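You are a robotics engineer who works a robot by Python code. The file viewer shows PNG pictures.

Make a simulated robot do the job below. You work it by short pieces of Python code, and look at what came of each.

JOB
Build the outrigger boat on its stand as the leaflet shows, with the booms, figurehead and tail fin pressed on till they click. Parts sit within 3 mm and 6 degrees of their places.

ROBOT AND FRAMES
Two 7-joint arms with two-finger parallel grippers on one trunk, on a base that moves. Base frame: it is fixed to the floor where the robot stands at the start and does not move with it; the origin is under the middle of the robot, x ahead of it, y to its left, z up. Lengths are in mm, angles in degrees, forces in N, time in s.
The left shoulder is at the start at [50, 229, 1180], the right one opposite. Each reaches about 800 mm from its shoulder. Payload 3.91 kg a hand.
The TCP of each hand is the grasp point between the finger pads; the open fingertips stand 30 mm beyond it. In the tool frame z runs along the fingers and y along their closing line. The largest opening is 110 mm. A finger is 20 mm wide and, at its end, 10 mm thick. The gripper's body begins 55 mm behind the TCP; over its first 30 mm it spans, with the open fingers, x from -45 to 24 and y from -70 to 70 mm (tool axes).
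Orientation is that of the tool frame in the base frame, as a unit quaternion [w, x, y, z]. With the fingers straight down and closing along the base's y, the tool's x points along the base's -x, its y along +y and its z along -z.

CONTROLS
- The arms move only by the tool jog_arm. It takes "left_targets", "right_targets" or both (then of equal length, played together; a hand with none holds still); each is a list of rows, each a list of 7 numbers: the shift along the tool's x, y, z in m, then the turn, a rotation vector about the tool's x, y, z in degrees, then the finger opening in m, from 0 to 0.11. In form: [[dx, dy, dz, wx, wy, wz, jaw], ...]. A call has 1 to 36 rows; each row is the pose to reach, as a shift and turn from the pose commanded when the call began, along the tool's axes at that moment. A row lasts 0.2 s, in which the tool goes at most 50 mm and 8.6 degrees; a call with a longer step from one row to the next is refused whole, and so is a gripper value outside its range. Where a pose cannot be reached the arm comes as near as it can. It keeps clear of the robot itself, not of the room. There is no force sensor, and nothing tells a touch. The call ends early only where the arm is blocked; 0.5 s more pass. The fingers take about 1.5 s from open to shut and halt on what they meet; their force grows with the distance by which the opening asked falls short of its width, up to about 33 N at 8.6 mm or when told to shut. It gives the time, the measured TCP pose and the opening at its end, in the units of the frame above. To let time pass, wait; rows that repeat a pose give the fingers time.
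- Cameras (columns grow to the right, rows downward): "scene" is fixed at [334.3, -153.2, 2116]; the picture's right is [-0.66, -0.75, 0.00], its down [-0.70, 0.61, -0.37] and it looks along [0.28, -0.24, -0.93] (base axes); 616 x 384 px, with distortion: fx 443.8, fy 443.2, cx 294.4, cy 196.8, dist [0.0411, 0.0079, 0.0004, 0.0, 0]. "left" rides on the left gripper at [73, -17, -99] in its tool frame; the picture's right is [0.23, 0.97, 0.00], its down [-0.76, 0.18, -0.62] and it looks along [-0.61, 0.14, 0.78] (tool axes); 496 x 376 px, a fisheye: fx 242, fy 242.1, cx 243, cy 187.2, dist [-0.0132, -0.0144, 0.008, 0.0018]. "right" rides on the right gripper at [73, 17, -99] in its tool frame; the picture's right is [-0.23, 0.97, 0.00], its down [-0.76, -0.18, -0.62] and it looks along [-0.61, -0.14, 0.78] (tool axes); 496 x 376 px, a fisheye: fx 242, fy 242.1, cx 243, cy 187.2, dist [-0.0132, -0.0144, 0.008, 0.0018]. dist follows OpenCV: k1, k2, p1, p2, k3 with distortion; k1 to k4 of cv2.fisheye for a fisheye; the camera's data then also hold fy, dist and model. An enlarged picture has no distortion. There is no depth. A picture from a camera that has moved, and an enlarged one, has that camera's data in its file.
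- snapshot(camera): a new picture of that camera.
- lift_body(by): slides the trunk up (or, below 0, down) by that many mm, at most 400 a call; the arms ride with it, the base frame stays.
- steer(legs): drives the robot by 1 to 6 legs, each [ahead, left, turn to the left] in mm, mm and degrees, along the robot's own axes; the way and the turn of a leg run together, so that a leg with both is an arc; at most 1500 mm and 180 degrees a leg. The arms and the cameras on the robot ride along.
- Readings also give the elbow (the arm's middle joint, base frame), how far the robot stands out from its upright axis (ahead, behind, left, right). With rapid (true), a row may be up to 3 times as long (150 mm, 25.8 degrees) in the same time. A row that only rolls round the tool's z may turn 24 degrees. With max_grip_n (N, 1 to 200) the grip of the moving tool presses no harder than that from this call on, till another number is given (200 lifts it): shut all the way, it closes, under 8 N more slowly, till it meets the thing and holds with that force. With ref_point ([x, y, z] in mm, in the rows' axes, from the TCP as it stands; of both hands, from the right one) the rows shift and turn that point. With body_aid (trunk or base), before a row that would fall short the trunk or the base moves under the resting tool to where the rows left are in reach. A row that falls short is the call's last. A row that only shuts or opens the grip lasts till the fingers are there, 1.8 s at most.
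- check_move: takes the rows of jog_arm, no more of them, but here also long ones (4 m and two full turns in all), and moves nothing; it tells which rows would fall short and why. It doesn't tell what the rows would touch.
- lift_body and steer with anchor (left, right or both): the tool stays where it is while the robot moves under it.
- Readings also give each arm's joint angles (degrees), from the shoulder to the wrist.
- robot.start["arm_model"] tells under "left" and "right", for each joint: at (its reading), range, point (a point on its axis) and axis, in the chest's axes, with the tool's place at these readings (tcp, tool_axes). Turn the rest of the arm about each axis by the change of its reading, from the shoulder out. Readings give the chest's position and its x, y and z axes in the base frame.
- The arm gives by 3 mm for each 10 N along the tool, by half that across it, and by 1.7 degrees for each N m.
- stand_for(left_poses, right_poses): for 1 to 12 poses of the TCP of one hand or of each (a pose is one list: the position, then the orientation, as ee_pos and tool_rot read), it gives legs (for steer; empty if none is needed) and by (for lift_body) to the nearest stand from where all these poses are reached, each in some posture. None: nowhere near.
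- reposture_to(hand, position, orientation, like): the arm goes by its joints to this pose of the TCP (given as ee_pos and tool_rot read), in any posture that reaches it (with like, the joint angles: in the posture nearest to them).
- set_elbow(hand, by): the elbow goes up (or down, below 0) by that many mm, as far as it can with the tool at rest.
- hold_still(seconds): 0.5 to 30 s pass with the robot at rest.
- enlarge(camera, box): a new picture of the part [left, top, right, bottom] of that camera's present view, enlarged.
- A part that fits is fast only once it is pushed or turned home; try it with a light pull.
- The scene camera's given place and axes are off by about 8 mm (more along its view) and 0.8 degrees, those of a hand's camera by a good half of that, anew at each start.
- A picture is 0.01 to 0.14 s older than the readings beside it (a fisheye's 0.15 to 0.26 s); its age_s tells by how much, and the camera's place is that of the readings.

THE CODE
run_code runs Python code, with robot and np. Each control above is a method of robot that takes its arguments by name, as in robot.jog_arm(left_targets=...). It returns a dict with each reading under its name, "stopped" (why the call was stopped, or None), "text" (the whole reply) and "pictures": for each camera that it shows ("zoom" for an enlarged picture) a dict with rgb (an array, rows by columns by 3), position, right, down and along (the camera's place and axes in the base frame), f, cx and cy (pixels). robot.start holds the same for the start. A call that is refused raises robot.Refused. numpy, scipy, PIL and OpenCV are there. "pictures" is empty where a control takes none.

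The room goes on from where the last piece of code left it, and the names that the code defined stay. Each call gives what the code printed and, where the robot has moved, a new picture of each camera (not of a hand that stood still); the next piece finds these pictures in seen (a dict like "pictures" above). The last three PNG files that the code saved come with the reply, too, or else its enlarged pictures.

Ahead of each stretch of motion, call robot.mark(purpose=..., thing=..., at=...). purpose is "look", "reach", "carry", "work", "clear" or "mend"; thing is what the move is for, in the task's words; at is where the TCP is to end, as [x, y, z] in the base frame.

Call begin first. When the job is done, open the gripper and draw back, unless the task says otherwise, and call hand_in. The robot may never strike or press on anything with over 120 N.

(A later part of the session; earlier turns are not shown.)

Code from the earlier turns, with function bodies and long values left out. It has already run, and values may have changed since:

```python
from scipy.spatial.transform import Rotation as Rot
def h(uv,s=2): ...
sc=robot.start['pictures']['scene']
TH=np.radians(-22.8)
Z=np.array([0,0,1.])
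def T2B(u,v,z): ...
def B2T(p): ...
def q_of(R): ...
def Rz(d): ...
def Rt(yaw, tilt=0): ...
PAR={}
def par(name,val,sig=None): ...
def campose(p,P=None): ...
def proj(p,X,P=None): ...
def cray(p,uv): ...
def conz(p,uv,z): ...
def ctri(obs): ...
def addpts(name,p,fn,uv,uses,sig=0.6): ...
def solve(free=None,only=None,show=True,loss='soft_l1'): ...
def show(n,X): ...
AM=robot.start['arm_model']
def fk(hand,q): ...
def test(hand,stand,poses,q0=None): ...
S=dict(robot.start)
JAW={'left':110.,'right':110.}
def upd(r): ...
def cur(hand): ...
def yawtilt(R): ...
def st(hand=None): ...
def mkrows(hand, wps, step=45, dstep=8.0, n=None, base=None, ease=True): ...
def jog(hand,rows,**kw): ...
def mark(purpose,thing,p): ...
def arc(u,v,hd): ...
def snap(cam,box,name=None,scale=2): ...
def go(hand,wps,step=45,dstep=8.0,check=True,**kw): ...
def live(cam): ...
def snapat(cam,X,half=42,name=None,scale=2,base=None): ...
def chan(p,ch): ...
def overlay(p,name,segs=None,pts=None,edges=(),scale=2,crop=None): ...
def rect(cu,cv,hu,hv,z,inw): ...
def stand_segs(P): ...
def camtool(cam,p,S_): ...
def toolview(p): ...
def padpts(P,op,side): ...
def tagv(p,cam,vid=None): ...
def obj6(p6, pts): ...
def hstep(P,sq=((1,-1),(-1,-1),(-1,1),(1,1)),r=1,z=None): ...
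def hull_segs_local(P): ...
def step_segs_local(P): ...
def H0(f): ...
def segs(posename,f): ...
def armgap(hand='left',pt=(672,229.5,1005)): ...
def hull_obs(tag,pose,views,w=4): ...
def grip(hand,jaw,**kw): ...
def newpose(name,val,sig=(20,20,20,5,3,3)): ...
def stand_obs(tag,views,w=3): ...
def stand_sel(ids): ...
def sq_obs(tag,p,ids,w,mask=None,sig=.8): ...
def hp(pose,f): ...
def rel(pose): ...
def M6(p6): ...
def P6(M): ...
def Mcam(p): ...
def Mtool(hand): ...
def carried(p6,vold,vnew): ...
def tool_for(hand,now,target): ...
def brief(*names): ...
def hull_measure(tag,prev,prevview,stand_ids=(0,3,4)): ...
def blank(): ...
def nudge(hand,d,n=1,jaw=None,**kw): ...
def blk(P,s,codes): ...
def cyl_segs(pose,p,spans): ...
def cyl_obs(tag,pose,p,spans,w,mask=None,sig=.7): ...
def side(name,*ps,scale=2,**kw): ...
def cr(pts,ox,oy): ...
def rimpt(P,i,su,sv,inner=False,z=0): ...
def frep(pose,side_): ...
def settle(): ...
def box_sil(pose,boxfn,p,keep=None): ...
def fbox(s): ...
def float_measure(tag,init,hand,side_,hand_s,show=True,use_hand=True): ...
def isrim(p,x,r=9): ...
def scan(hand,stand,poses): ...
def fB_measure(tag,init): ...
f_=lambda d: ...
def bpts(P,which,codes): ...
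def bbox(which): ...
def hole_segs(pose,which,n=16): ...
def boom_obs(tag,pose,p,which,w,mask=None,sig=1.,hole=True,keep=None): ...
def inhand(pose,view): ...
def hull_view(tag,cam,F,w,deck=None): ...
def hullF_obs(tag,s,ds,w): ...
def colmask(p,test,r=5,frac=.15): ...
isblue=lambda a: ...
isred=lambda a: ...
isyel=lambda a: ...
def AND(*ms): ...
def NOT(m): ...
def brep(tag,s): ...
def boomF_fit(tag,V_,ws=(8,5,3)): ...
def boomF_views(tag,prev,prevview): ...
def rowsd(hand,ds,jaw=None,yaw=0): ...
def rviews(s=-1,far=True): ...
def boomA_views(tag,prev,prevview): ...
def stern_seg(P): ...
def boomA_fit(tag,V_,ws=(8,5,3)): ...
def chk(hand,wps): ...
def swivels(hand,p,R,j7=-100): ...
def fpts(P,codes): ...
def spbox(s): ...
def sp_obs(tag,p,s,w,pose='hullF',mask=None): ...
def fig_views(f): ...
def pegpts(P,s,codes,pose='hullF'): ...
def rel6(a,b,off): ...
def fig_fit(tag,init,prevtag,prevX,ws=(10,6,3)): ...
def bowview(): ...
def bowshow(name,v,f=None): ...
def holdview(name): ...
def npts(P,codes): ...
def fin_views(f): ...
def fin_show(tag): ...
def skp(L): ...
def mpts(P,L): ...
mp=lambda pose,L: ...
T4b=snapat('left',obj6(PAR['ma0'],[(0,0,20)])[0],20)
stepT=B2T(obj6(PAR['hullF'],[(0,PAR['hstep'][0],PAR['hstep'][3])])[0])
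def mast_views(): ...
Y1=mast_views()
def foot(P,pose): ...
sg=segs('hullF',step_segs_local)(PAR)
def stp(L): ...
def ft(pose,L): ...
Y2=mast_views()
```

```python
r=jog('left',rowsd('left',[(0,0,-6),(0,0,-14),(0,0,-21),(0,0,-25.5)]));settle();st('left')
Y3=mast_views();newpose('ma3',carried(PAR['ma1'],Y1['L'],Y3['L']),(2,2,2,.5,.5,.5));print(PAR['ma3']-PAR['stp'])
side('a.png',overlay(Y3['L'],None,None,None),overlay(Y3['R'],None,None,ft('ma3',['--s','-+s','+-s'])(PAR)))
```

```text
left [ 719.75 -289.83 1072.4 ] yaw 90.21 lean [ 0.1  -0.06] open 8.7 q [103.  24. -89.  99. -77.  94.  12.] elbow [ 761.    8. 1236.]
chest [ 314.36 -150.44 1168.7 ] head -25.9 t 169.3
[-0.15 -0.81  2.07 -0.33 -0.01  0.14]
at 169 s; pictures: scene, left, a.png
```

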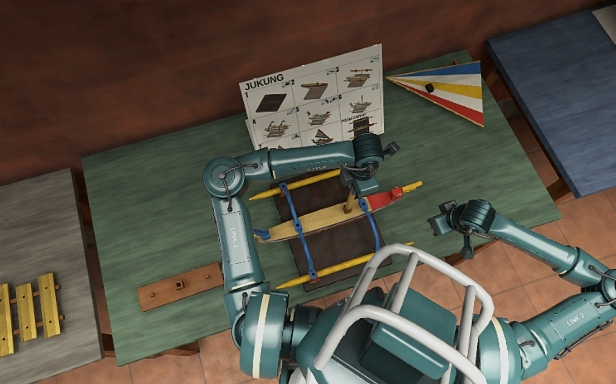

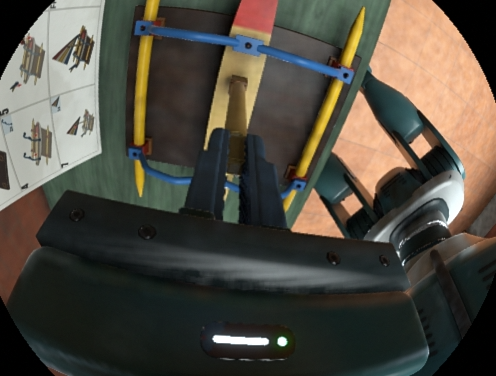

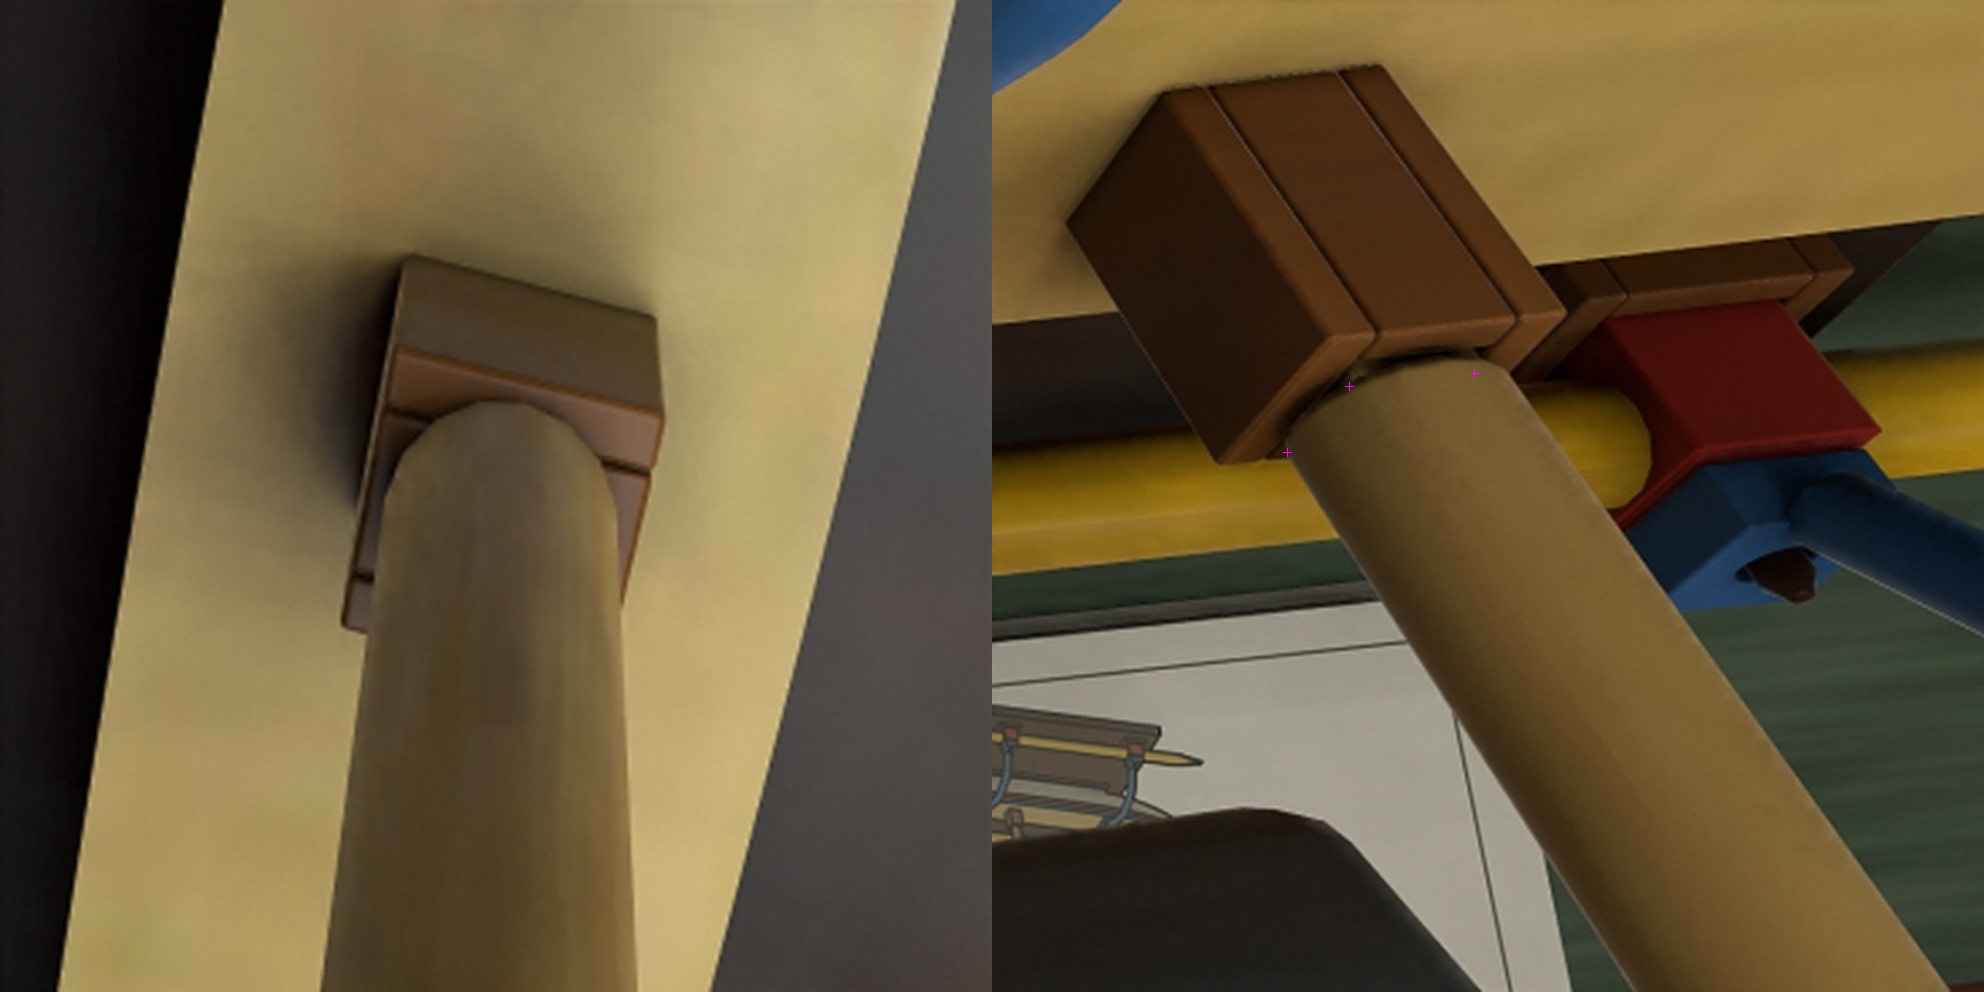

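```python
Rs1=snap('right',[90,200,190,280]);Ss1=snap('scene',[378,48,498,140]);Ss2=snap('scene',[412,74,448,102])
side('a.png',Rs1,scale=2)
# old right-hand pictures that may show the sail
cands=[]
for k,v in list(globals().items()):
    if isinstance(v,dict) and 'rgb' in v and v.get('cam') in('left','right'):
        try:
            o,R=campose(v);X=T2B(1040,-714,840)
            if (X-o)@R[:,2]<=0: continue
            uv=proj(v,X)[0];H,W=v['rgb'].shape[:2]
            if 0<uv[0]<W and 0<uv[1]<H: cands.append((k,np.round(B2T(o)).tolist(),np.round(uv).tolist(),round(v['f'])))
        except Exception as e: pass
print(cands)
tr=lambda n:ctri(n)
for nm,uv in dict(tip=(178,245),blue=(963,115),red=(996,656)).items(): print(nm,[np.round(B2T(conz(Ss1,h(uv),z)[0])) for z in(815,825)])
for z in (835,845): print([np.round(B2T(conz(Ss2,h(uv),z)[0]),1) for uv in[(521,287),(641,246),(736,412),(620,455)]])
```

```text
[('zR2', [343.0, -247.0, 1214.0], [102.0, 478.0], 203), ('FR', [493.0, -481.0, 1042.0], [173.0, 259.0], 242), ('ra', [584.0, -236.0, 925.0], [62.0, 468.0], 220), ('rb', [583.0, -236.0, 926.0], [62.0, 467.0], 220), ('aK', [585.0, -236.0, 925.0], [62.0, 467.0], 220), ('bK', [585.0, -237.0, 928.0], [62.0, 469.0], 220), ('Rs1', [492.0, -481.0, 1042.0], [422.0, 291.0], 872)]
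tip [array([1147., -593.,  815.]), array([1141., -588.,  825.])]
blue [array([1106., -926.,  815.]), array([1100., -919.,  825.])]
red [array([ 871., -824.,  815.]), array([ 867., -818.,  825.])]
[array([1065.8, -704. ,  835. ]), array([1066.7, -720.3,  835. ]), array([1041.4, -721.4,  835. ]), array([1040.1, -705.6,  835. ])]
[array([1060.3, -698.6,  845. ]), array([1061.2, -714.7,  845. ]), array([1036.1, -715.8,  845. ]), array([1034.8, -700.1,  845. ])]
at 169 s; pictures: a.png
```

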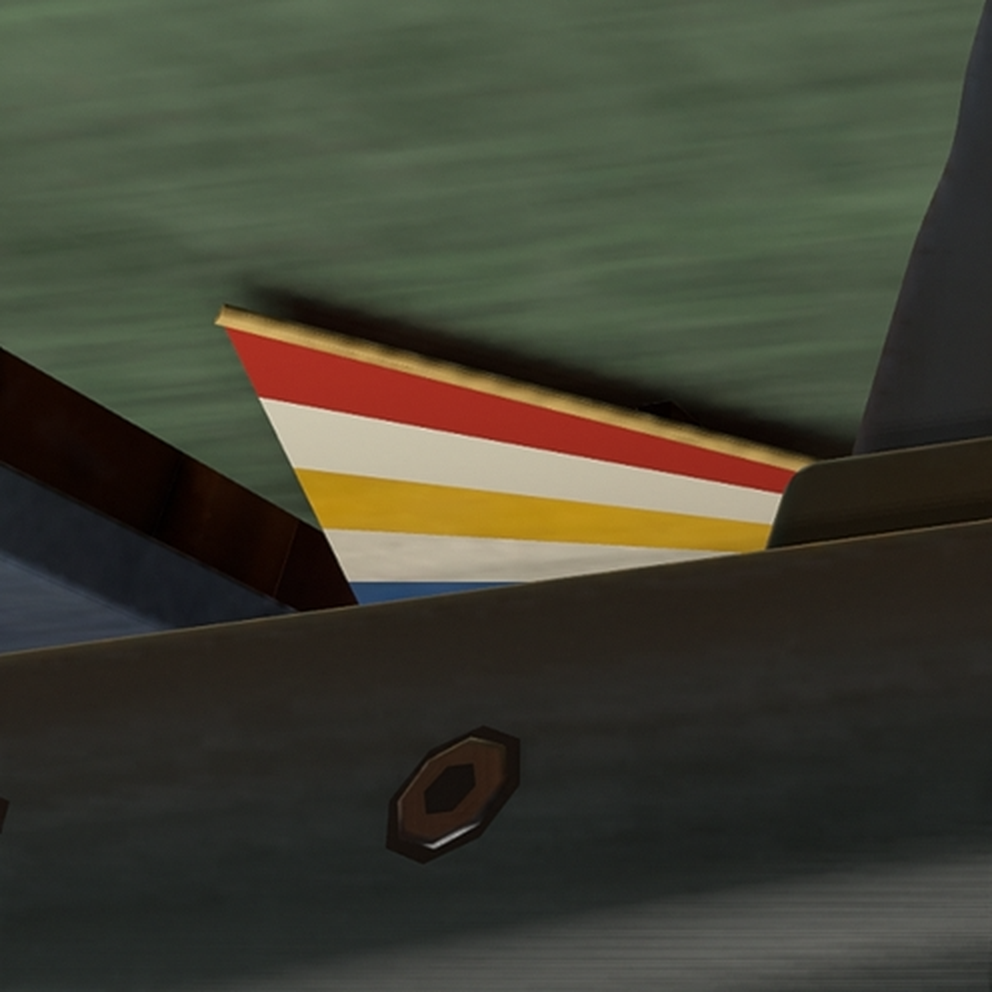

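```python
zs=[]
for a_,b_ in [((221,316),(996,656)),((260,398),(988,545)),((294,468),(981,432)),((323,529),(974,324)),((349,581),(968,218))]:
    X=ctri([(Rs1,h(a_)),(Ss1,h(b_))]);show('p',X);zs.append(B2T(X[0])[2])
zc=np.mean(zs[1:])
newpose('sl0',[1053,-712,zc+8,3,0,0],(20,20,.01,10,.3,.3));par('sl',[12.7,8.2,8.2],5)  # half length(u), half width(v), half height
def slp(pose,L): return lambda P:obj6(P[pose],[[(1 if c=='+' else -1)*w for c,w in zip(s,P['sl'])] for s in L])
addpts('sl_S',Ss2,slp('sl0',['+++','+-+','--+','-++','++-','-+-','---']),h([(521,287),(641,246),(736,412),(620,455),(482,363),(578,530),(693,493)]),['sl0','sl'],1.0)
solve(free=['sl0','sl'],only=['sl_S'])
SAIL={nm:B2T(conz(Ss1,h(uv),zc)[0]) for nm,uv in dict(tip=(178,245),blue=(963,115),red=(996,656)).items()}
Mi=np.linalg.inv(M6(PAR['sl0']));SAILL={k:(Mi@np.r_[T2B(*v),1])[:3] for k,v in SAIL.items()};print(SAIL,SAILL);blank()
```

```text
p [ 872.02 -825.02  813.07] [0.52, 0.52]
p [ 917.47 -843.9   814.31] [0.32, 0.32]
p [ 965.38 -864.85  814.15] [0.22, 0.22]
p [1011.94 -884.76  814.78] [0.08, 0.08]
p [1059.05 -905.32  814.72] [0.2, 0.2]
sl [12.82  8.    8.33] +- [0.11 0.11 0.16]
sl0 [1055.9  -715.    822.49    2.86   -0.16    0.15] +- [0.11 0.11 0.01 0.44 0.28 0.28]
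{'sl_S': 0.77}
{'tip': array([1147.38, -593.22,  814.49]), 'blue': array([1105.8 , -926.54,  814.49]), 'red': array([ 871.24, -824.62,  814.49])} {'tip': array([ 97.42, 117.04,  -8.57]), 'blue': array([  39.27, -213.79,   -7.57]), 'red': array([-189.92, -100.29,   -7.21])}
at 169 s; pictures: z.png
```

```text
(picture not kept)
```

```python
def sail_grasp(beta,clear=1.8,sh=0):
    b=np.radians(beta);return np.array([-(30*np.sin(b)-10*np.cos(b))+sh,0,-PAR['sl'][2]+clear+30*np.cos(b)+10*np.sin(b)])
def sail_poses(beta):
    off=sail_grasp(beta);G=B2T(obj6(PAR['sl0'],[off])[0]);Rg=Rz(PAR['sl0'][3])@Rt(180,beta)
    F=np.array([719.2-off[2],-288.2,1051-off[0]]);Rf=Rz(.4)@Rt(0,90-beta)
    return G,Rg,F,Rf
t,Rr,pts,axs=fk('right',np.array(AM['right']['at']));print('wrist dist',[round(float(np.linalg.norm(t-p))) for p in pts],AM['right']['range'])
for beta in (45,55,35):
    G,Rg,F,Rf=sail_poses(beta);print(beta,G,F)
    for stand in [(314,-150,-26,1172),(314,-300,-10,1172),(340,-330,0,1172),(340,-400,0,1172),(320,-380,15,1172),(300,-330,15,1172),(300,-400,25,1172),(320,-380,15,1100)]:
        scan('right',stand,[('pre',G+[-25,0,45],Rg),('G',G,Rg),('hov',F+[0,0,38],Rf),('F',F,Rf)])
G,Rg,F,Rf=sail_poses(45)
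print(robot.stand_for(right_poses=[[float(x) for x in np.r_[T2B(*p),q_of(R)]] for p,R in[(G,Rg),(F+[0,0,38],Rf),(F,Rf)]])['text'])
```

```text
wrist dist [331, 294, 257, 282, 217, 190, 135] [[-66.0, 170.0], [-23.0, 147.0], [-147.0, 147.0], [2.0, 144.0], [-164.0, 164.0], [-115.0, 115.0], [-172.0, 172.0]]
45 [1041.72 -715.76  844.21] [ 697.44 -288.2  1065.14]
right (314, -150, -26, 1172) pre:X(-38) G:X(-34) hov:20(-94) F:19(-91)
right (314, -300, -10, 1172) pre:17(-21) G:X(-23) hov:25(-70) F:23(-66)
right (340, -330, 0, 1172) pre:52(24) G:45(11) hov:21(-59) F:20(-54)
right (340, -400, 0, 1172) pre:39(43) G:45(35) hov:14(-61) F:12(-57)
right (320, -380, 15, 1172) pre:38(44) G:42(41) hov:23(-54) F:22(-49)
right (300, -330, 15, 1172) pre:55(25) G:50(12) hov:15(-56) F:14(-51)
right (300, -400, 25, 1172) pre:36(51) G:38(49) hov:21(-51) F:20(-47)
right (320, -380, 15, 1100) pre:45(38) G:46(36) hov:26(-64) F:25(-58)
55 [1037.03 -715.99  841.31] [ 700.33 -288.2  1069.84]
right (314, -150, -26, 1172) pre:X(-61) G:X(-59) hov:28(-103) F:26(-100)
right (314, -300, -10, 1172) pre:34(-10) G:X(-43) hov:27(-80) F:26(-76)
right (340, -330, 0, 1172) pre:31(34) G:40(25) hov:26(-68) F:24(-64)
right (340, -400, 0, 1172) pre:16(48) G:17(41) hov:17(-69) F:15(-66)
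right (320, -380, 15, 1172) pre:16(51) G:37(-85) hov:27(-62) F:25(-58)
right (300, -330, 15, 1172) pre:31(41) G:40(30) hov:20(-66) F:18(-62)
right (300, -400, 25, 1172) pre:7(74) G:46(-82) hov:25(-60) F:23(-56)
right (320, -380, 15, 1100) pre:26(52) G:24(50) hov:27(-71) F:28(-66)
35 [1046.83 -715.51  846.25] [ 695.42 -288.2  1060.02]
right (314, -150, -26, 1172) pre:X(-38) G:X(-27) hov:15(-84) F:14(-80)
right (314, -300, -10, 1172) pre:X(-24) G:X(-19) hov:22(-59) F:19(-55)
right (340, -330, 0, 1172) pre:52(12) G:31(-3) hov:18(-49) F:17(-44)
right (340, -400, 0, 1172) pre:55(27) G:42(17) hov:10(-52) F:7(-49)
right (320, -380, 15, 1172) pre:55(29) G:55(21) hov:20(-45) F:19(-39)
right (300, -330, 15, 1172) pre:57(12) G:38(-1) hov:12(-46) F:11(-41)
right (300, -400, 25, 1172) pre:55(32) G:59(27) hov:18(-43) F:18(-37)
right (320, -380, 15, 1100) pre:57(26) G:59(22) hov:23(-56) F:21(-50)
legs: [[150.0, -150.0, 0.0], [0.0, 0.0, 30.0]]
by: 0.0
at 169 s; pictures: scene
```

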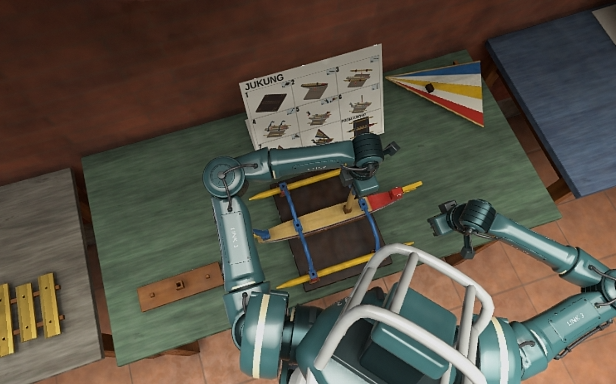

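```python
beta=48;G,Rg,F,Rf=sail_poses(beta);stand=(335,-345,0,1170)
Rtz=lambda a:Rot.from_euler('z',a,degrees=True).as_matrix()
q=np.array(S['right_joint angles'])
# park pose carried along by the drive
c0=np.array(S['chest position']);h0=S['robot x, y, heading'][2];dR=Rz(np.degrees(TH)+stand[2]-h0);c1=T2B(stand[0],stand[1],c0[2])
t,R=cur('right');pk=B2T(dR@(t-c0)+c1);Rpk=dR@R;print('right park after drive',pk)
for sgn in (1,-1):
    rv=Rot.from_matrix(Rpk.T@Rg).as_rotvec();a=np.linalg.norm(rv);rv2=rv if np.sign(rv[2])==sgn else rv*(a-2*np.pi)/a
    print('approach',sgn,np.degrees(rv2))
    poses=[(f'a{s}',pk+(G+[-40,0,70]-pk)*s,Rpk@Rot.from_rotvec(rv2*s).as_matrix()) for s in(.2,.4,.6,.8,1)]+[('G',G,Rg)]
    q1=test('right',stand,poses,q)
    if sgn==1: qG=q1
    else: qGm=q1
```

```text
right park after drive [ 731.27 -531.67  970.5 ]
approach 1 [-56.33 -26.44 194.11]
a0.2       err   0.0 margin   28 [  79.   66.  -85.  116.  -96.   62. -123.] elbow [ 526. -850. 1145.]
a0.4       err   0.0 margin   38 [ 71.  69. -80. 106. -91.  48. -99.] elbow [ 510. -855. 1130.]
a0.6       err   0.0 margin   46 [ 66.  67. -79.  98. -95.  34. -64.] elbow [ 514. -852. 1118.]
a0.8       err   0.0 margin   51 [  64.   62.  -76.   88. -113.   31.  -14.] elbow [ 534. -838. 1101.]
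a1         err   0.0 margin   40 [  68.   52.  -79.   73. -124.   35.   31.] elbow [ 577. -808. 1098.]
G          err   0.0 margin   47 [  67.   39.  -86.   49. -111.   24.   18.] elbow [ 618. -755. 1073.]
approach -1 [  43.15   20.25 -148.71]
a0.2       err   1.6 margin    0 [ 107.   53. -116.  118. -103.   69. -172.] elbow [ 578. -812. 1219.]
a0.4       err  95.9 margin    0 [ 128.   35. -146.  110. -100.   42. -172.] elbow [ 600. -742. 1319.]
a0.6       err 236.2 margin    0 [ 128.   31. -146.  101.  -98.   32. -172.] elbow [ 609. -725. 1324.]
a0.8       err 372.2 margin    0 [ 122.   33. -146.   89.  -95.   23. -172.] elbow [ 621. -732. 1297.]
a1         err 315.6 margin    0 [ 117.   34. -146.   70. -164.  -17. -172.] elbow [ 627. -738. 1276.]
G          err 245.0 margin    0 [  90.   29. -146.   47. -164.   -7. -172.] elbow [ 663. -712. 1155.]
at 169 s; pictures: none, as the robot has not moved
```

```python
Mg=np.eye(4);Mg[:3,:3]=Rg;Mg[:3,3]=T2B(*G);SIH=np.linalg.inv(Mg)@M6(PAR['sl0'])
def corners(p,R,SIH=SIH):
    return {k:np.round(B2T(T2B(*p)+R@(SIH@np.r_[v,1])[:3])) for k,v in SAILL.items()}
def Rroll(s,Rg,Rf):
    R1=Rg@Rtz(-180);rv=Rot.from_matrix(Rf@R1.T).as_rotvec();return Rot.from_rotvec(rv*s).as_matrix()@Rg@Rtz(-180*s)
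path=[(G+[-4,0,25],0),((1005,-712,925),0),((945,-700,990),.12),((885,-675,1045),.32),((830,-640,1085),.55),((785,-595,1108),.78),((752,-535,1116),.95),((728,-430,1116),1),((716,-320,1114),1),(F+[0,0,38],1),(F,1)]
for p,s in path: print(np.round(p),s,corners(p,Rroll(s,Rg,Rf)))
q=test('right',stand,[(f'{s}',p,Rroll(s,Rg,Rf)) for p,s in path],qG)
```

```text
[1036. -716.  868.] 0 {'tip': array([1143., -593.,  839.]), 'blue': array([1102., -927.,  839.]), 'red': array([ 867., -825.,  839.])}
[1005 -712  925] 0 {'tip': array([1112., -589.,  896.]), 'blue': array([1071., -923.,  896.]), 'red': array([ 836., -821.,  896.])}
[ 945 -700  990] 0.12 {'tip': array([1020., -568.,  925.]), 'blue': array([1061., -888., 1017.]), 'red': array([ 809., -850.,  997.])}
[ 885 -675 1045] 0.32 {'tip': array([ 907., -566.,  923.]), 'blue': array([1063., -770., 1139.]), 'red': array([ 819., -848., 1129.])}
[ 830 -640 1085] 0.55 {'tip': array([ 814., -605.,  924.]), 'blue': array([1019., -587., 1189.]), 'red': array([ 841., -761., 1248.])}
[ 785 -595 1108] 0.78 {'tip': array([ 772., -651.,  953.]), 'blue': array([ 914., -418., 1150.]), 'red': array([ 834., -605., 1305.])}
[ 752 -535 1116] 0.95 {'tip': array([ 769., -642.,  991.]), 'blue': array([ 804., -321., 1084.]), 'red': array([ 790., -457., 1300.])}
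[ 728 -430 1116] 1 {'tip': array([ 758., -547., 1003.]), 'blue': array([ 755., -216., 1061.]), 'red': array([ 756., -330., 1290.])}
[ 716 -320 1114] 1 {'tip': array([ 746., -437., 1001.]), 'blue': array([ 743., -106., 1059.]), 'red': array([ 744., -220., 1288.])}
[ 698. -288. 1105.] 1 {'tip': array([ 728., -405.,  991.]), 'blue': array([ 726.,  -74., 1050.]), 'red': array([ 726., -188., 1279.])}
[ 698. -288. 1067.] 1 {'tip': array([ 728., -405.,  953.]), 'blue': array([ 726.,  -74., 1012.]), 'red': array([ 726., -188., 1241.])}
0          err   0.0 margin   50 [  69.   42.  -86.   55. -114.   27.   22.] elbow [ 612. -769. 1085.]
0          err   0.0 margin   43 [  73.   52.  -85.   73. -121.   35.   33.] elbow [ 583. -807. 1112.]
0.12       err   0.0 margin   40 [  81.   64.  -87.   94. -124.   45.   20.] elbow [ 539. -843. 1146.]
0.32       err   0.0 margin   33 [  87.   70.  -85.  111. -122.   57.  -10.] elbow [ 507. -860. 1166.]
0.55       err   0.0 margin   20 [  95.   73.  -85.  124. -119.   69.  -44.] elbow [ 496. -864. 1181.]
0.78       err   0.0 margin   11 [ 102.   69.  -86.  133. -115.   79.  -76.] elbow [ 511. -857. 1198.]
0.95       err   0.0 margin    6 [ 113.   58.  -94.  138. -111.   84.  -90.] elbow [ 550. -827. 1241.]
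1          err   0.0 margin   10 [ 123.   33. -101.  134. -106.   84.  -77.] elbow [ 613. -725. 1316.]
1          err   0.0 margin   23 [ 127.    9. -101.  121. -101.   82.  -67.] elbow [ 635. -602. 1353.]
1          err   0.0 margin   24 [ 127.    1. -100.  118.  -99.   83.  -63.] elbow [ 634. -562. 1356.]
1          err   0.0 margin   22 [ 124.   -1. -105.  119. -104.   81.  -58.] elbow [ 644. -549. 1340.]
at 169 s; pictures: none, as the robot has not moved
```

```python
mark('clear','mast',(759,78,1100))
r=jog('left',rowsd('left',[(0,0,3.3)])+rowsd('left',[(0,0,3.3)],jaw=30));settle();st('left')
Y4=mast_views()
c0=np.array(S['chest position']);h0=S['robot x, y, heading'][2];dR=Rz(np.degrees(TH)+stand[2]-h0);c1=T2B(stand[0],stand[1],c0[2])
before=lambda p,R:(B2T(dR.T@(T2B(*p)-c1)+c0),dR.T@R)
pA,RA=before(np.array([950,-700,975.]),Rg);print(pA)
t,R=cur('right');rv=Rot.from_matrix(R.T@RA).as_rotvec();a=np.linalg.norm(rv);rv2=rv if rv[2]>0 else rv*(a-2*np.pi)/a;print(np.degrees(rv2))
p0=B2T(t)
wr=[(p0+(pA-p0)*s+[0,0,28*np.sin(np.pi*s)],R@Rot.from_rotvec(rv2*s).as_matrix(),14+20*s) for s in(.25,.5,.75,1)]
RL=cur('left')[1]
wl=[((720,-289,1098),RL,30),((722,-284,1118),RL,30),((745,-215,1128),RL,30),((772,-70,1118),RL,30),((759,78,1100),RL,30)]
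n=len(mkrows('right',wr,dstep=8.2));print(n,len(mkrows('left',wl)))
L=mkrows('left',wl,n=n);Rr=mkrows('right',wr,n=n,dstep=8.2)
print(robot.check_move(left_targets=L,right_targets=Rr)['text'])
t,R=cur('left');print(np.round([B2T(t+R@np.array(x[:3])*1000) for x in L[:6]]));print(np.round(Rr[-1],3))
side('a.png',Y4['Lt'],Y4['R'],scale=1)
```

```text
left [ 719.75 -289.83 1072.5 ] yaw 90.21 lean [ 0.1  -0.06] open 29.7 q [103.  24. -89.  99. -77.  94.  12.] elbow [ 761.    8. 1236.]
chest [ 314.75 -150.6  1168.6 ] head -25.9 t 170.6
[ 712.92 -738.57  975.  ]
[-56.33 -26.44 194.11]
26 11
every row is in reach
[[ 720. -290. 1082.]
 [ 720. -289. 1098.]
 [ 721. -286. 1115.]
 [ 726. -273. 1122.]
 [ 732. -257. 1125.]
 [ 737. -241. 1127.]]
[ -0.1   -0.26   0.02 -56.33 -26.44 194.11   0.03]
at 171 s; pictures: scene, left, a.png
```

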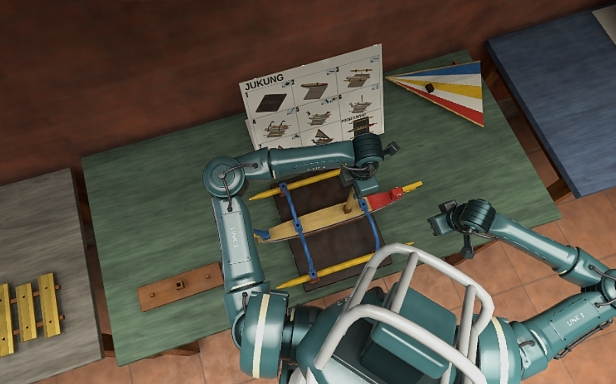

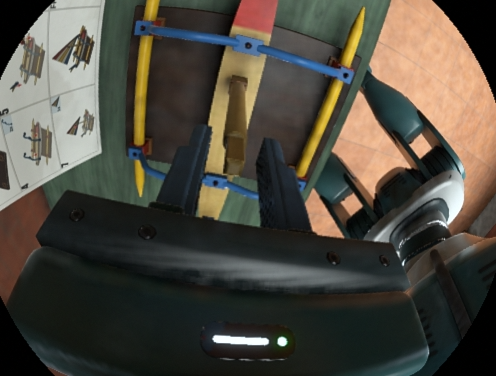

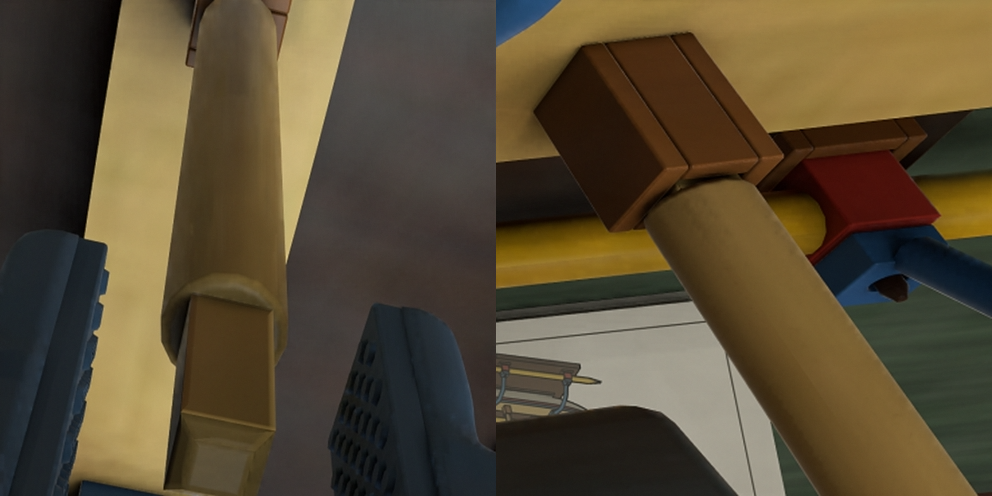

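```python
mark('reach','sail',pA)
r=upd(robot.jog_arm(left_targets=L,right_targets=Rr));JAW['right']=34;print(r['stopped']);st()
leg=arc(*stand[:3]);print(leg,S['stands out'])
Sm=snapat('scene',T2B(719.2,-288.3,1040),20,base=sc);Sm2=snapat('scene',T2B(719.2,-288.3,960),52,base=sc)
newpose('ma4',np.r_[PAR['stp'][:2],878.8,.4,0,0],(.5,.5,1,1.5,1.5,1.5))
overlay(Sm,'a.png',None,mp('ma4',['-+c','--c','++c','+-c','-+s','--s','++s'])(PAR));overlay(Y4['Lt'],'b.png',None,mp('ma4',['-+c','--c','++c','+-c','+-s','--s'])(PAR))
```

```text
None
left [ 757.91   79.51 1101.7 ] yaw 90.21 lean [ 0.1  -0.06] open 29.7 q [105.  92. -80. 124. -76. 111. -30.] elbow [ 601.  315. 1178.]
right [ 712.86 -739.22  974.6 ] yaw 156.34 lean [ 39.09 -16.68] open 34.0 q [  65.   62.  -70.   93. -128.   48.   38.] elbow [ 281. -685. 1109.]
chest [ 314.99 -149.09 1171.9 ] head -25.9 t 176.5
[63.95255981817472, -188.0415049792855, 25.900000000000006] [644.0, 295.0, 600.0, 559.0]
at 176 s; pictures: scene, right, left, a.png, b.png
```

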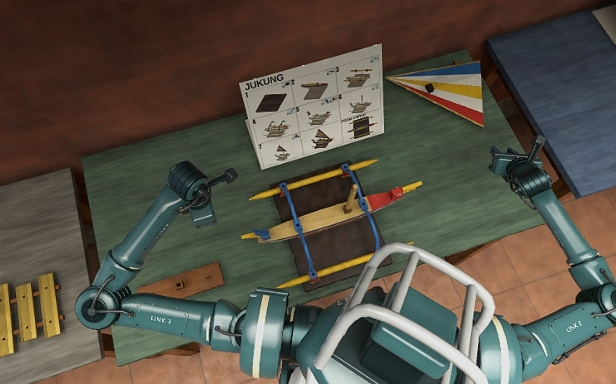

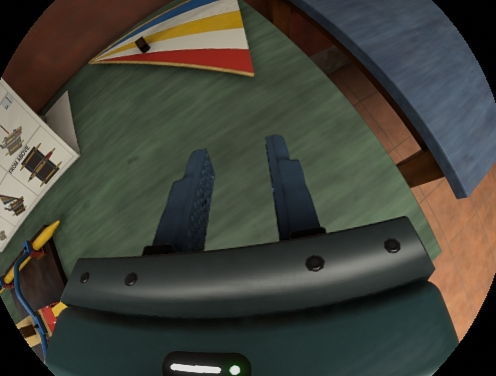

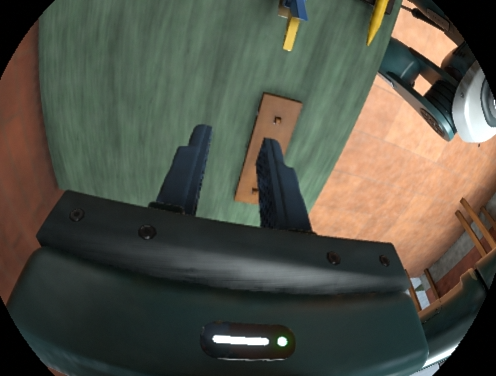

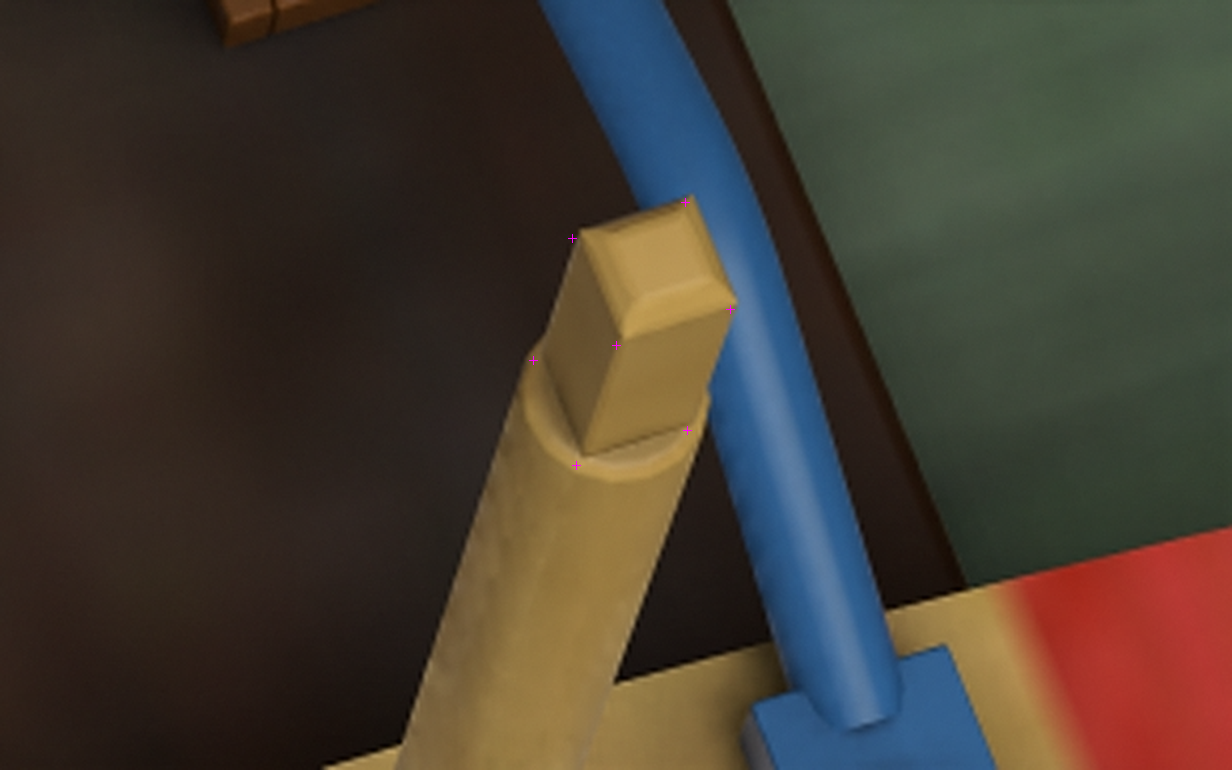

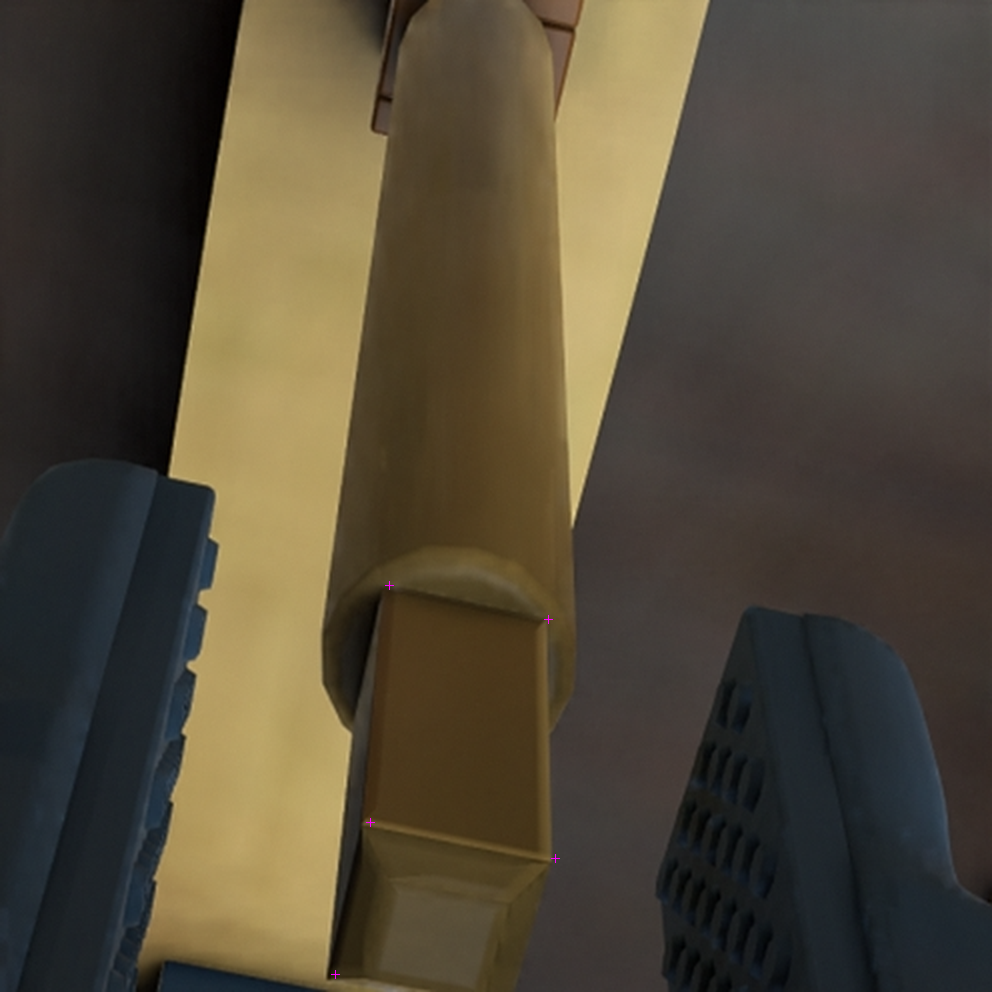

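```python
addpts('m4_S',Sm,mp('ma4',['-+c','--c','++c','+-c','-+s','--s']),h([(624,339),(737,301),(580,231),(692,196),(583,457),(695,423)]),['ma4'],1.0)
addpts('m4_L',Y4['Lt'],mp('ma4',['+-c','--c','++c','+-s','--s']),h([(366,823),(551,861),(330,978),(385,587),(546,622)]),['ma4'],1.0)
solve(free=['ma4','v_'+Y4['Lt']['vid']],only=['m4_']);mtop=B2T(obj6(PAR['ma4'],[(0,0,PAR['ma'][3])])[0]);print(mtop)
settle();FR=live('right');Q1=snapat('right',obj6(PAR['sl0'],[(0,0,0)])[0],18,base=FR);Q1w=snap('right',[80,0,270,110])
mark('reach','sail',(950,-700,975))
r=upd(robot.steer(legs=[leg]));print(r['stopped'],r['text'][:200]);settle();st()
FR=live('right');Q2=snapat('right',obj6(PAR['sl0'],[(0,0,0)])[0],24,base=FR)
ALLS=['+++','+-+','--+','-++','++-','-+-','---','+--']
side('a.png',overlay(Q1,None,None,slp('sl0',ALLS)(PAR)),overlay(Q2,None,None,slp('sl0',ALLS)(PAR)))
```

```text
ma4 [ 719.18 -288.09  879.55    0.48    0.05    0.16] +- [0.39 0.41 0.4  0.38 0.13 0.13]
v_L143 [ 0.15 -0.2  -0.05  0.01  0.01 -0.  ] +- [0.17 0.33 0.35 0.05 0.05 0.05]
{'m4_S': 0.41, 'm4_L': 0.36}
[ 719.34 -288.61 1067.77]
None clock: 179.4
left_ee_pos: [603.6, -193.9, 1098.7]
left_tool_rot: [0.0, 0.729, -0.685, 0.001]
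left_opening: 29.7
left_joint angles: [105.1, 92.0, -80.2, 123.6, -76.0, 110.8, -29.8]
left_elbow: [435.4, 
left [ 631.63   55.29 1099.9 ] yaw 116.36 lean [ 0.11 -0.04] open 29.7 q [105.  92. -80. 124. -76. 111. -30.] elbow [ 392.  192. 1179.]
right [ 951.13 -699.37  974.6 ] yaw -177.46 lean [42.53  2.34] open 34.0 q [  65.   62.  -70.   93. -128.   48.   38.] elbow [ 540. -839. 1110.]
chest [ 335.05 -345.46 1172.1 ] head 0.4 t 179.9
at 180 s; pictures: scene, right, left, a.png
```

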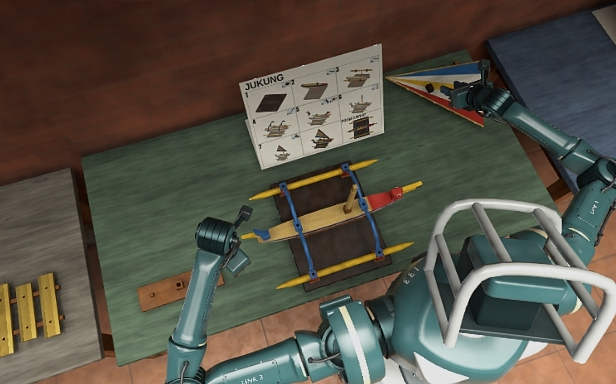

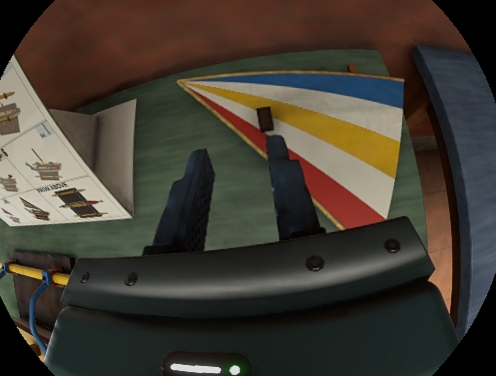

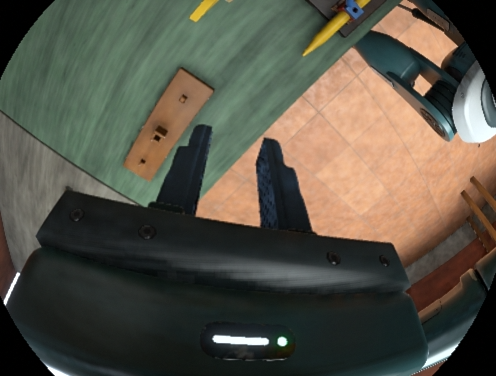

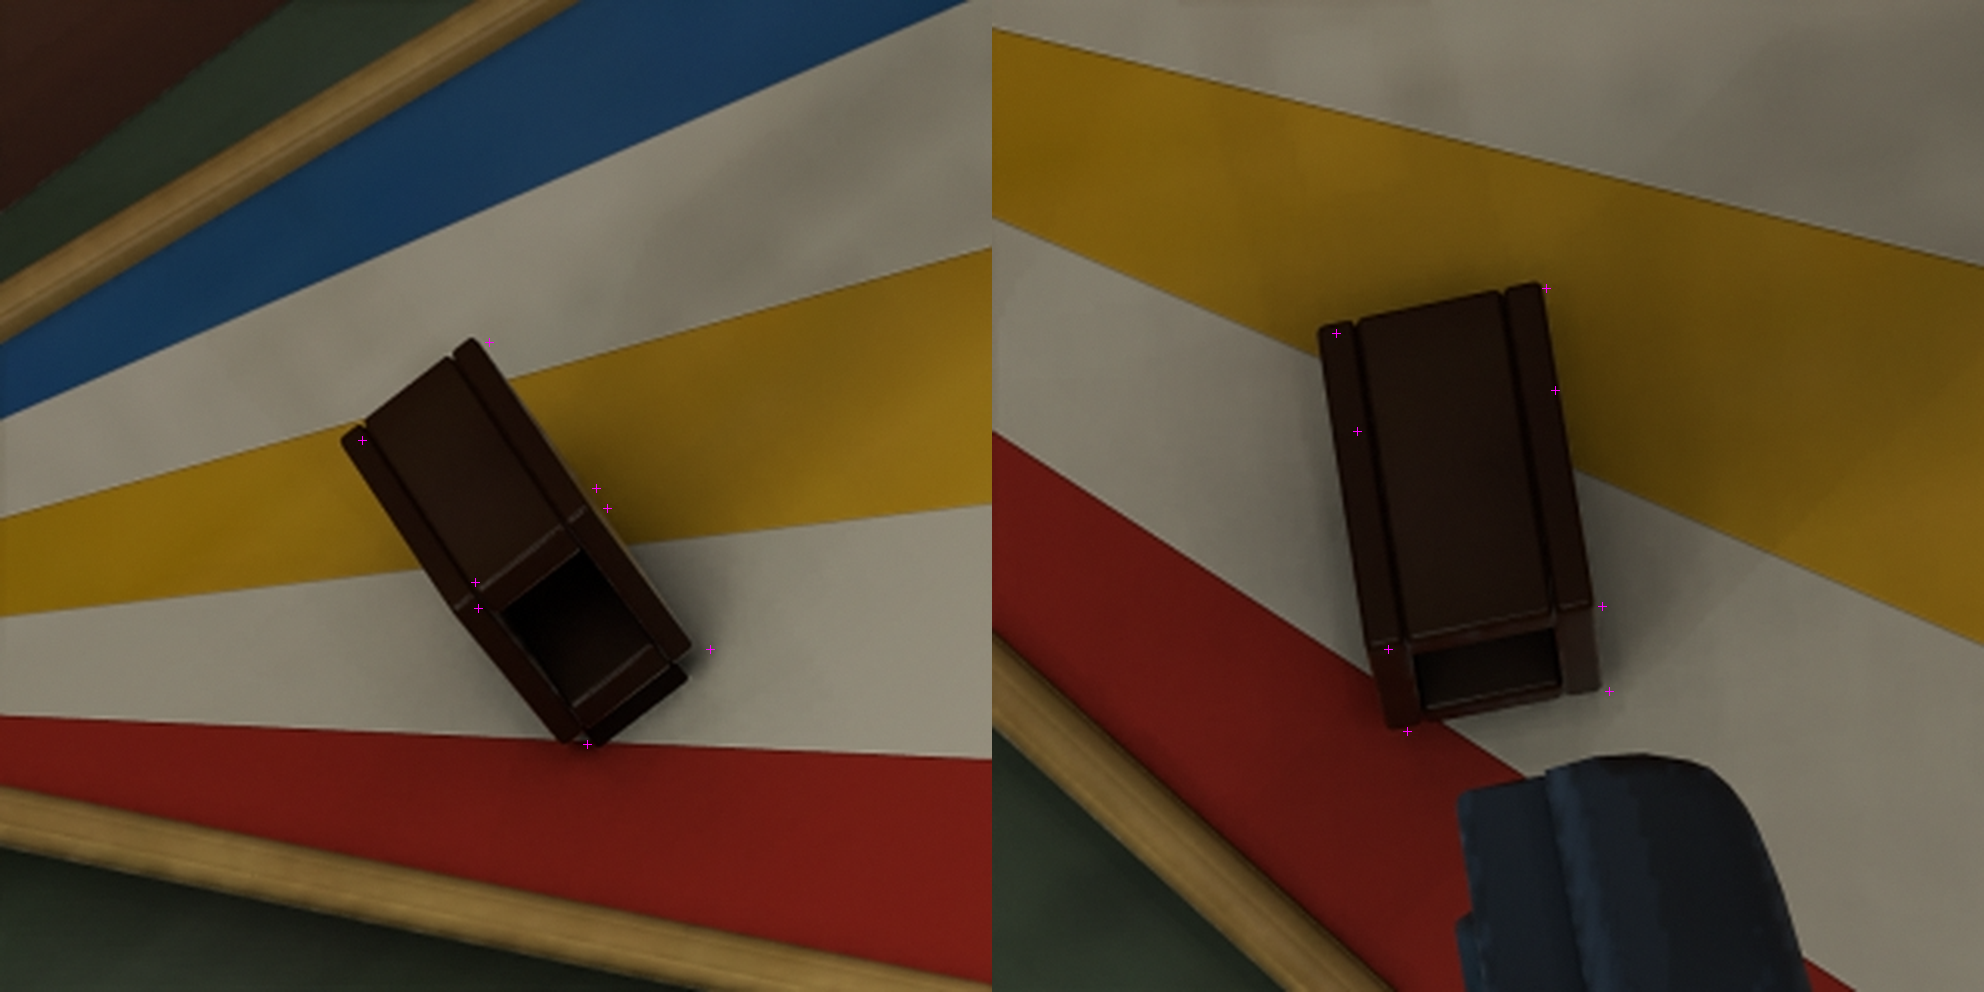

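```python
newpose('sl0',PAR['sl0'].copy(),(5,5,5,3,1,1))
addpts('sl_Q1',Q1,slp('sl0',['+++','+-+','-++','--+','---','-+-']),h([(340,438),(473,336),(455,609),(586,505),(692,647),(566,744)]),['sl0','sl'],1.0)
addpts('sl_Q2',Q2,slp('sl0',['+++','+-+','-++','--+','-+-','---']),h([(324,326),(549,281),(378,648),(603,603),(396,732),(611,689)]),['sl0','sl'],1.0)
solve(free=['sl','v_'+Q1['vid'],'v_'+Q2['vid']],only=['sl_'])
FQ=FR
print([np.round(B2T(conz(Q1,h(uv),z)[0]),1) for uv,z in [((688,678),812),((598,746),812),((688,678),814.5),((598,746),814.5)]])
Q2w=snap('right',[160,30,420,240]);side('a.png',Q2w,scale=2)
```

```text
sl [12.87  8.27  8.27] +- [0.07 0.05 0.08]
sl0 [1054.67 -713.79  824.83    2.66   -0.11    0.32] +- [0.31 0.29 0.54 0.23 0.34 0.32]
v_R145 [ 0.06 -0.05 -0.06  0.01 -0.    0.  ] +- [0.36 0.32 0.36 0.04 0.05 0.05]
v_R147 [-0.14  0.37  0.33 -0.03 -0.01  0.  ] +- [0.3  0.25 0.38 0.04 0.05 0.05]
{'sl_S': 1.1, 'sl_Q1': 0.65, 'sl_Q2': 0.82}
[array([1045.1, -720. ,  812. ]), array([1044.7, -708.3,  812. ]), array([1041.9, -720.2,  814.5]), array([1041.5, -708.7,  814.5])]
at 180 s; pictures: a.png
```

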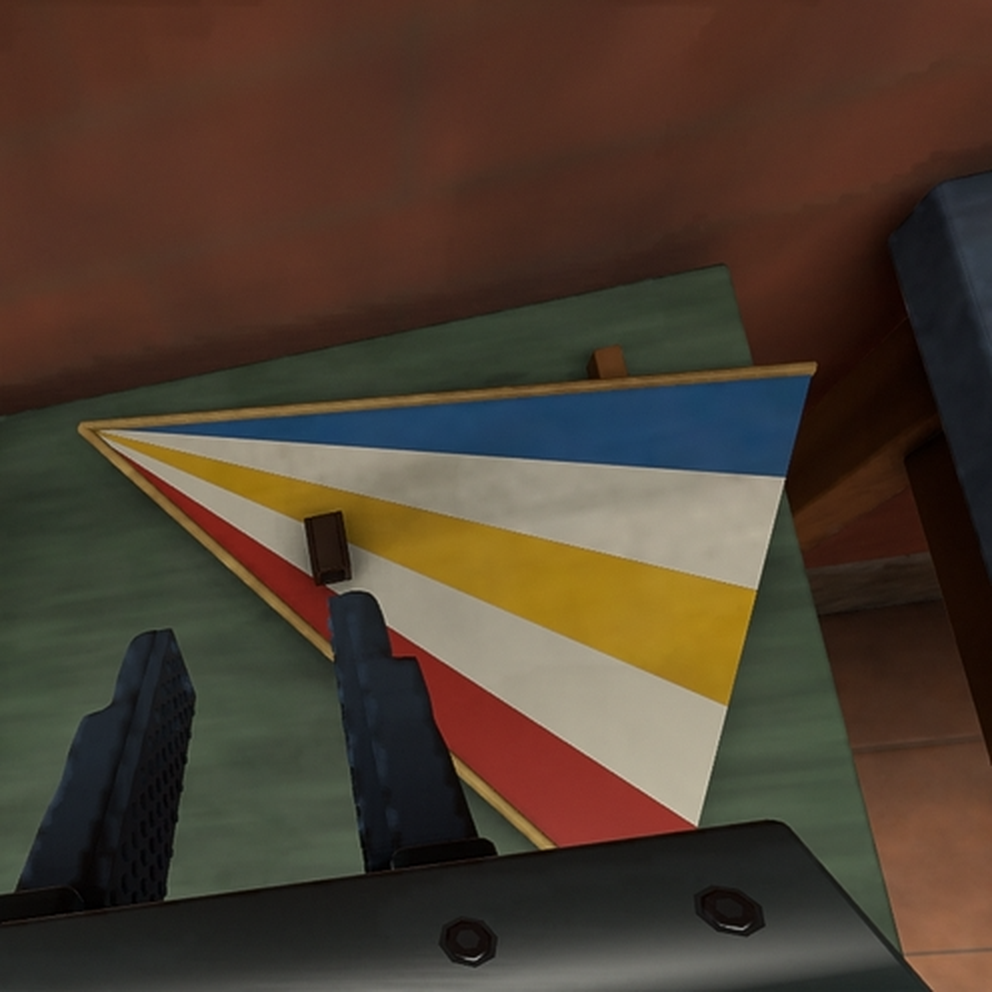

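```python
off=sail_grasp(beta,clear=0.5,sh=-0.5);G=B2T(obj6(PAR['sl0'],[off])[0]);Rg=Rz(PAR['sl0'][3])@Rt(180,beta);print(off,G)
mark('reach','sail',G)
r=go('right',[(G+[-40,4,70],Rg,34),(G+[-10,0,22],Rg,32)]);settle();st('right')
FR=live('right');Q3=snapat('right',obj6(PAR['sl0'],[(0,0,0)])[0],45,base=FR)
overlay(Q3,'a.png',None,slp('sl0',ALLS)(PAR))
```

```text
[-16.1    0.    19.73] [1038.55 -714.65  844.53]
right [1028.69 -715.36  865.9 ] yaw -177.48 lean [42.53  1.81] open 31.7 q [  61.   43.  -72.   58. -123.   31.   22.] elbow [ 598. -772. 1065.]
chest [ 334.96 -345.49 1172.1 ] head 0.4 t 181.2
right [1028.69 -715.36  865.9 ] yaw -177.57 lean [42.54  1.67] open 31.7 q [  61.   43.  -72.   58. -123.   31.   22.] elbow [ 598. -772. 1065.]
chest [ 335.09 -345.55 1172.1 ] head 0.4 t 181.7
at 182 s; pictures: scene, right, a.png
```

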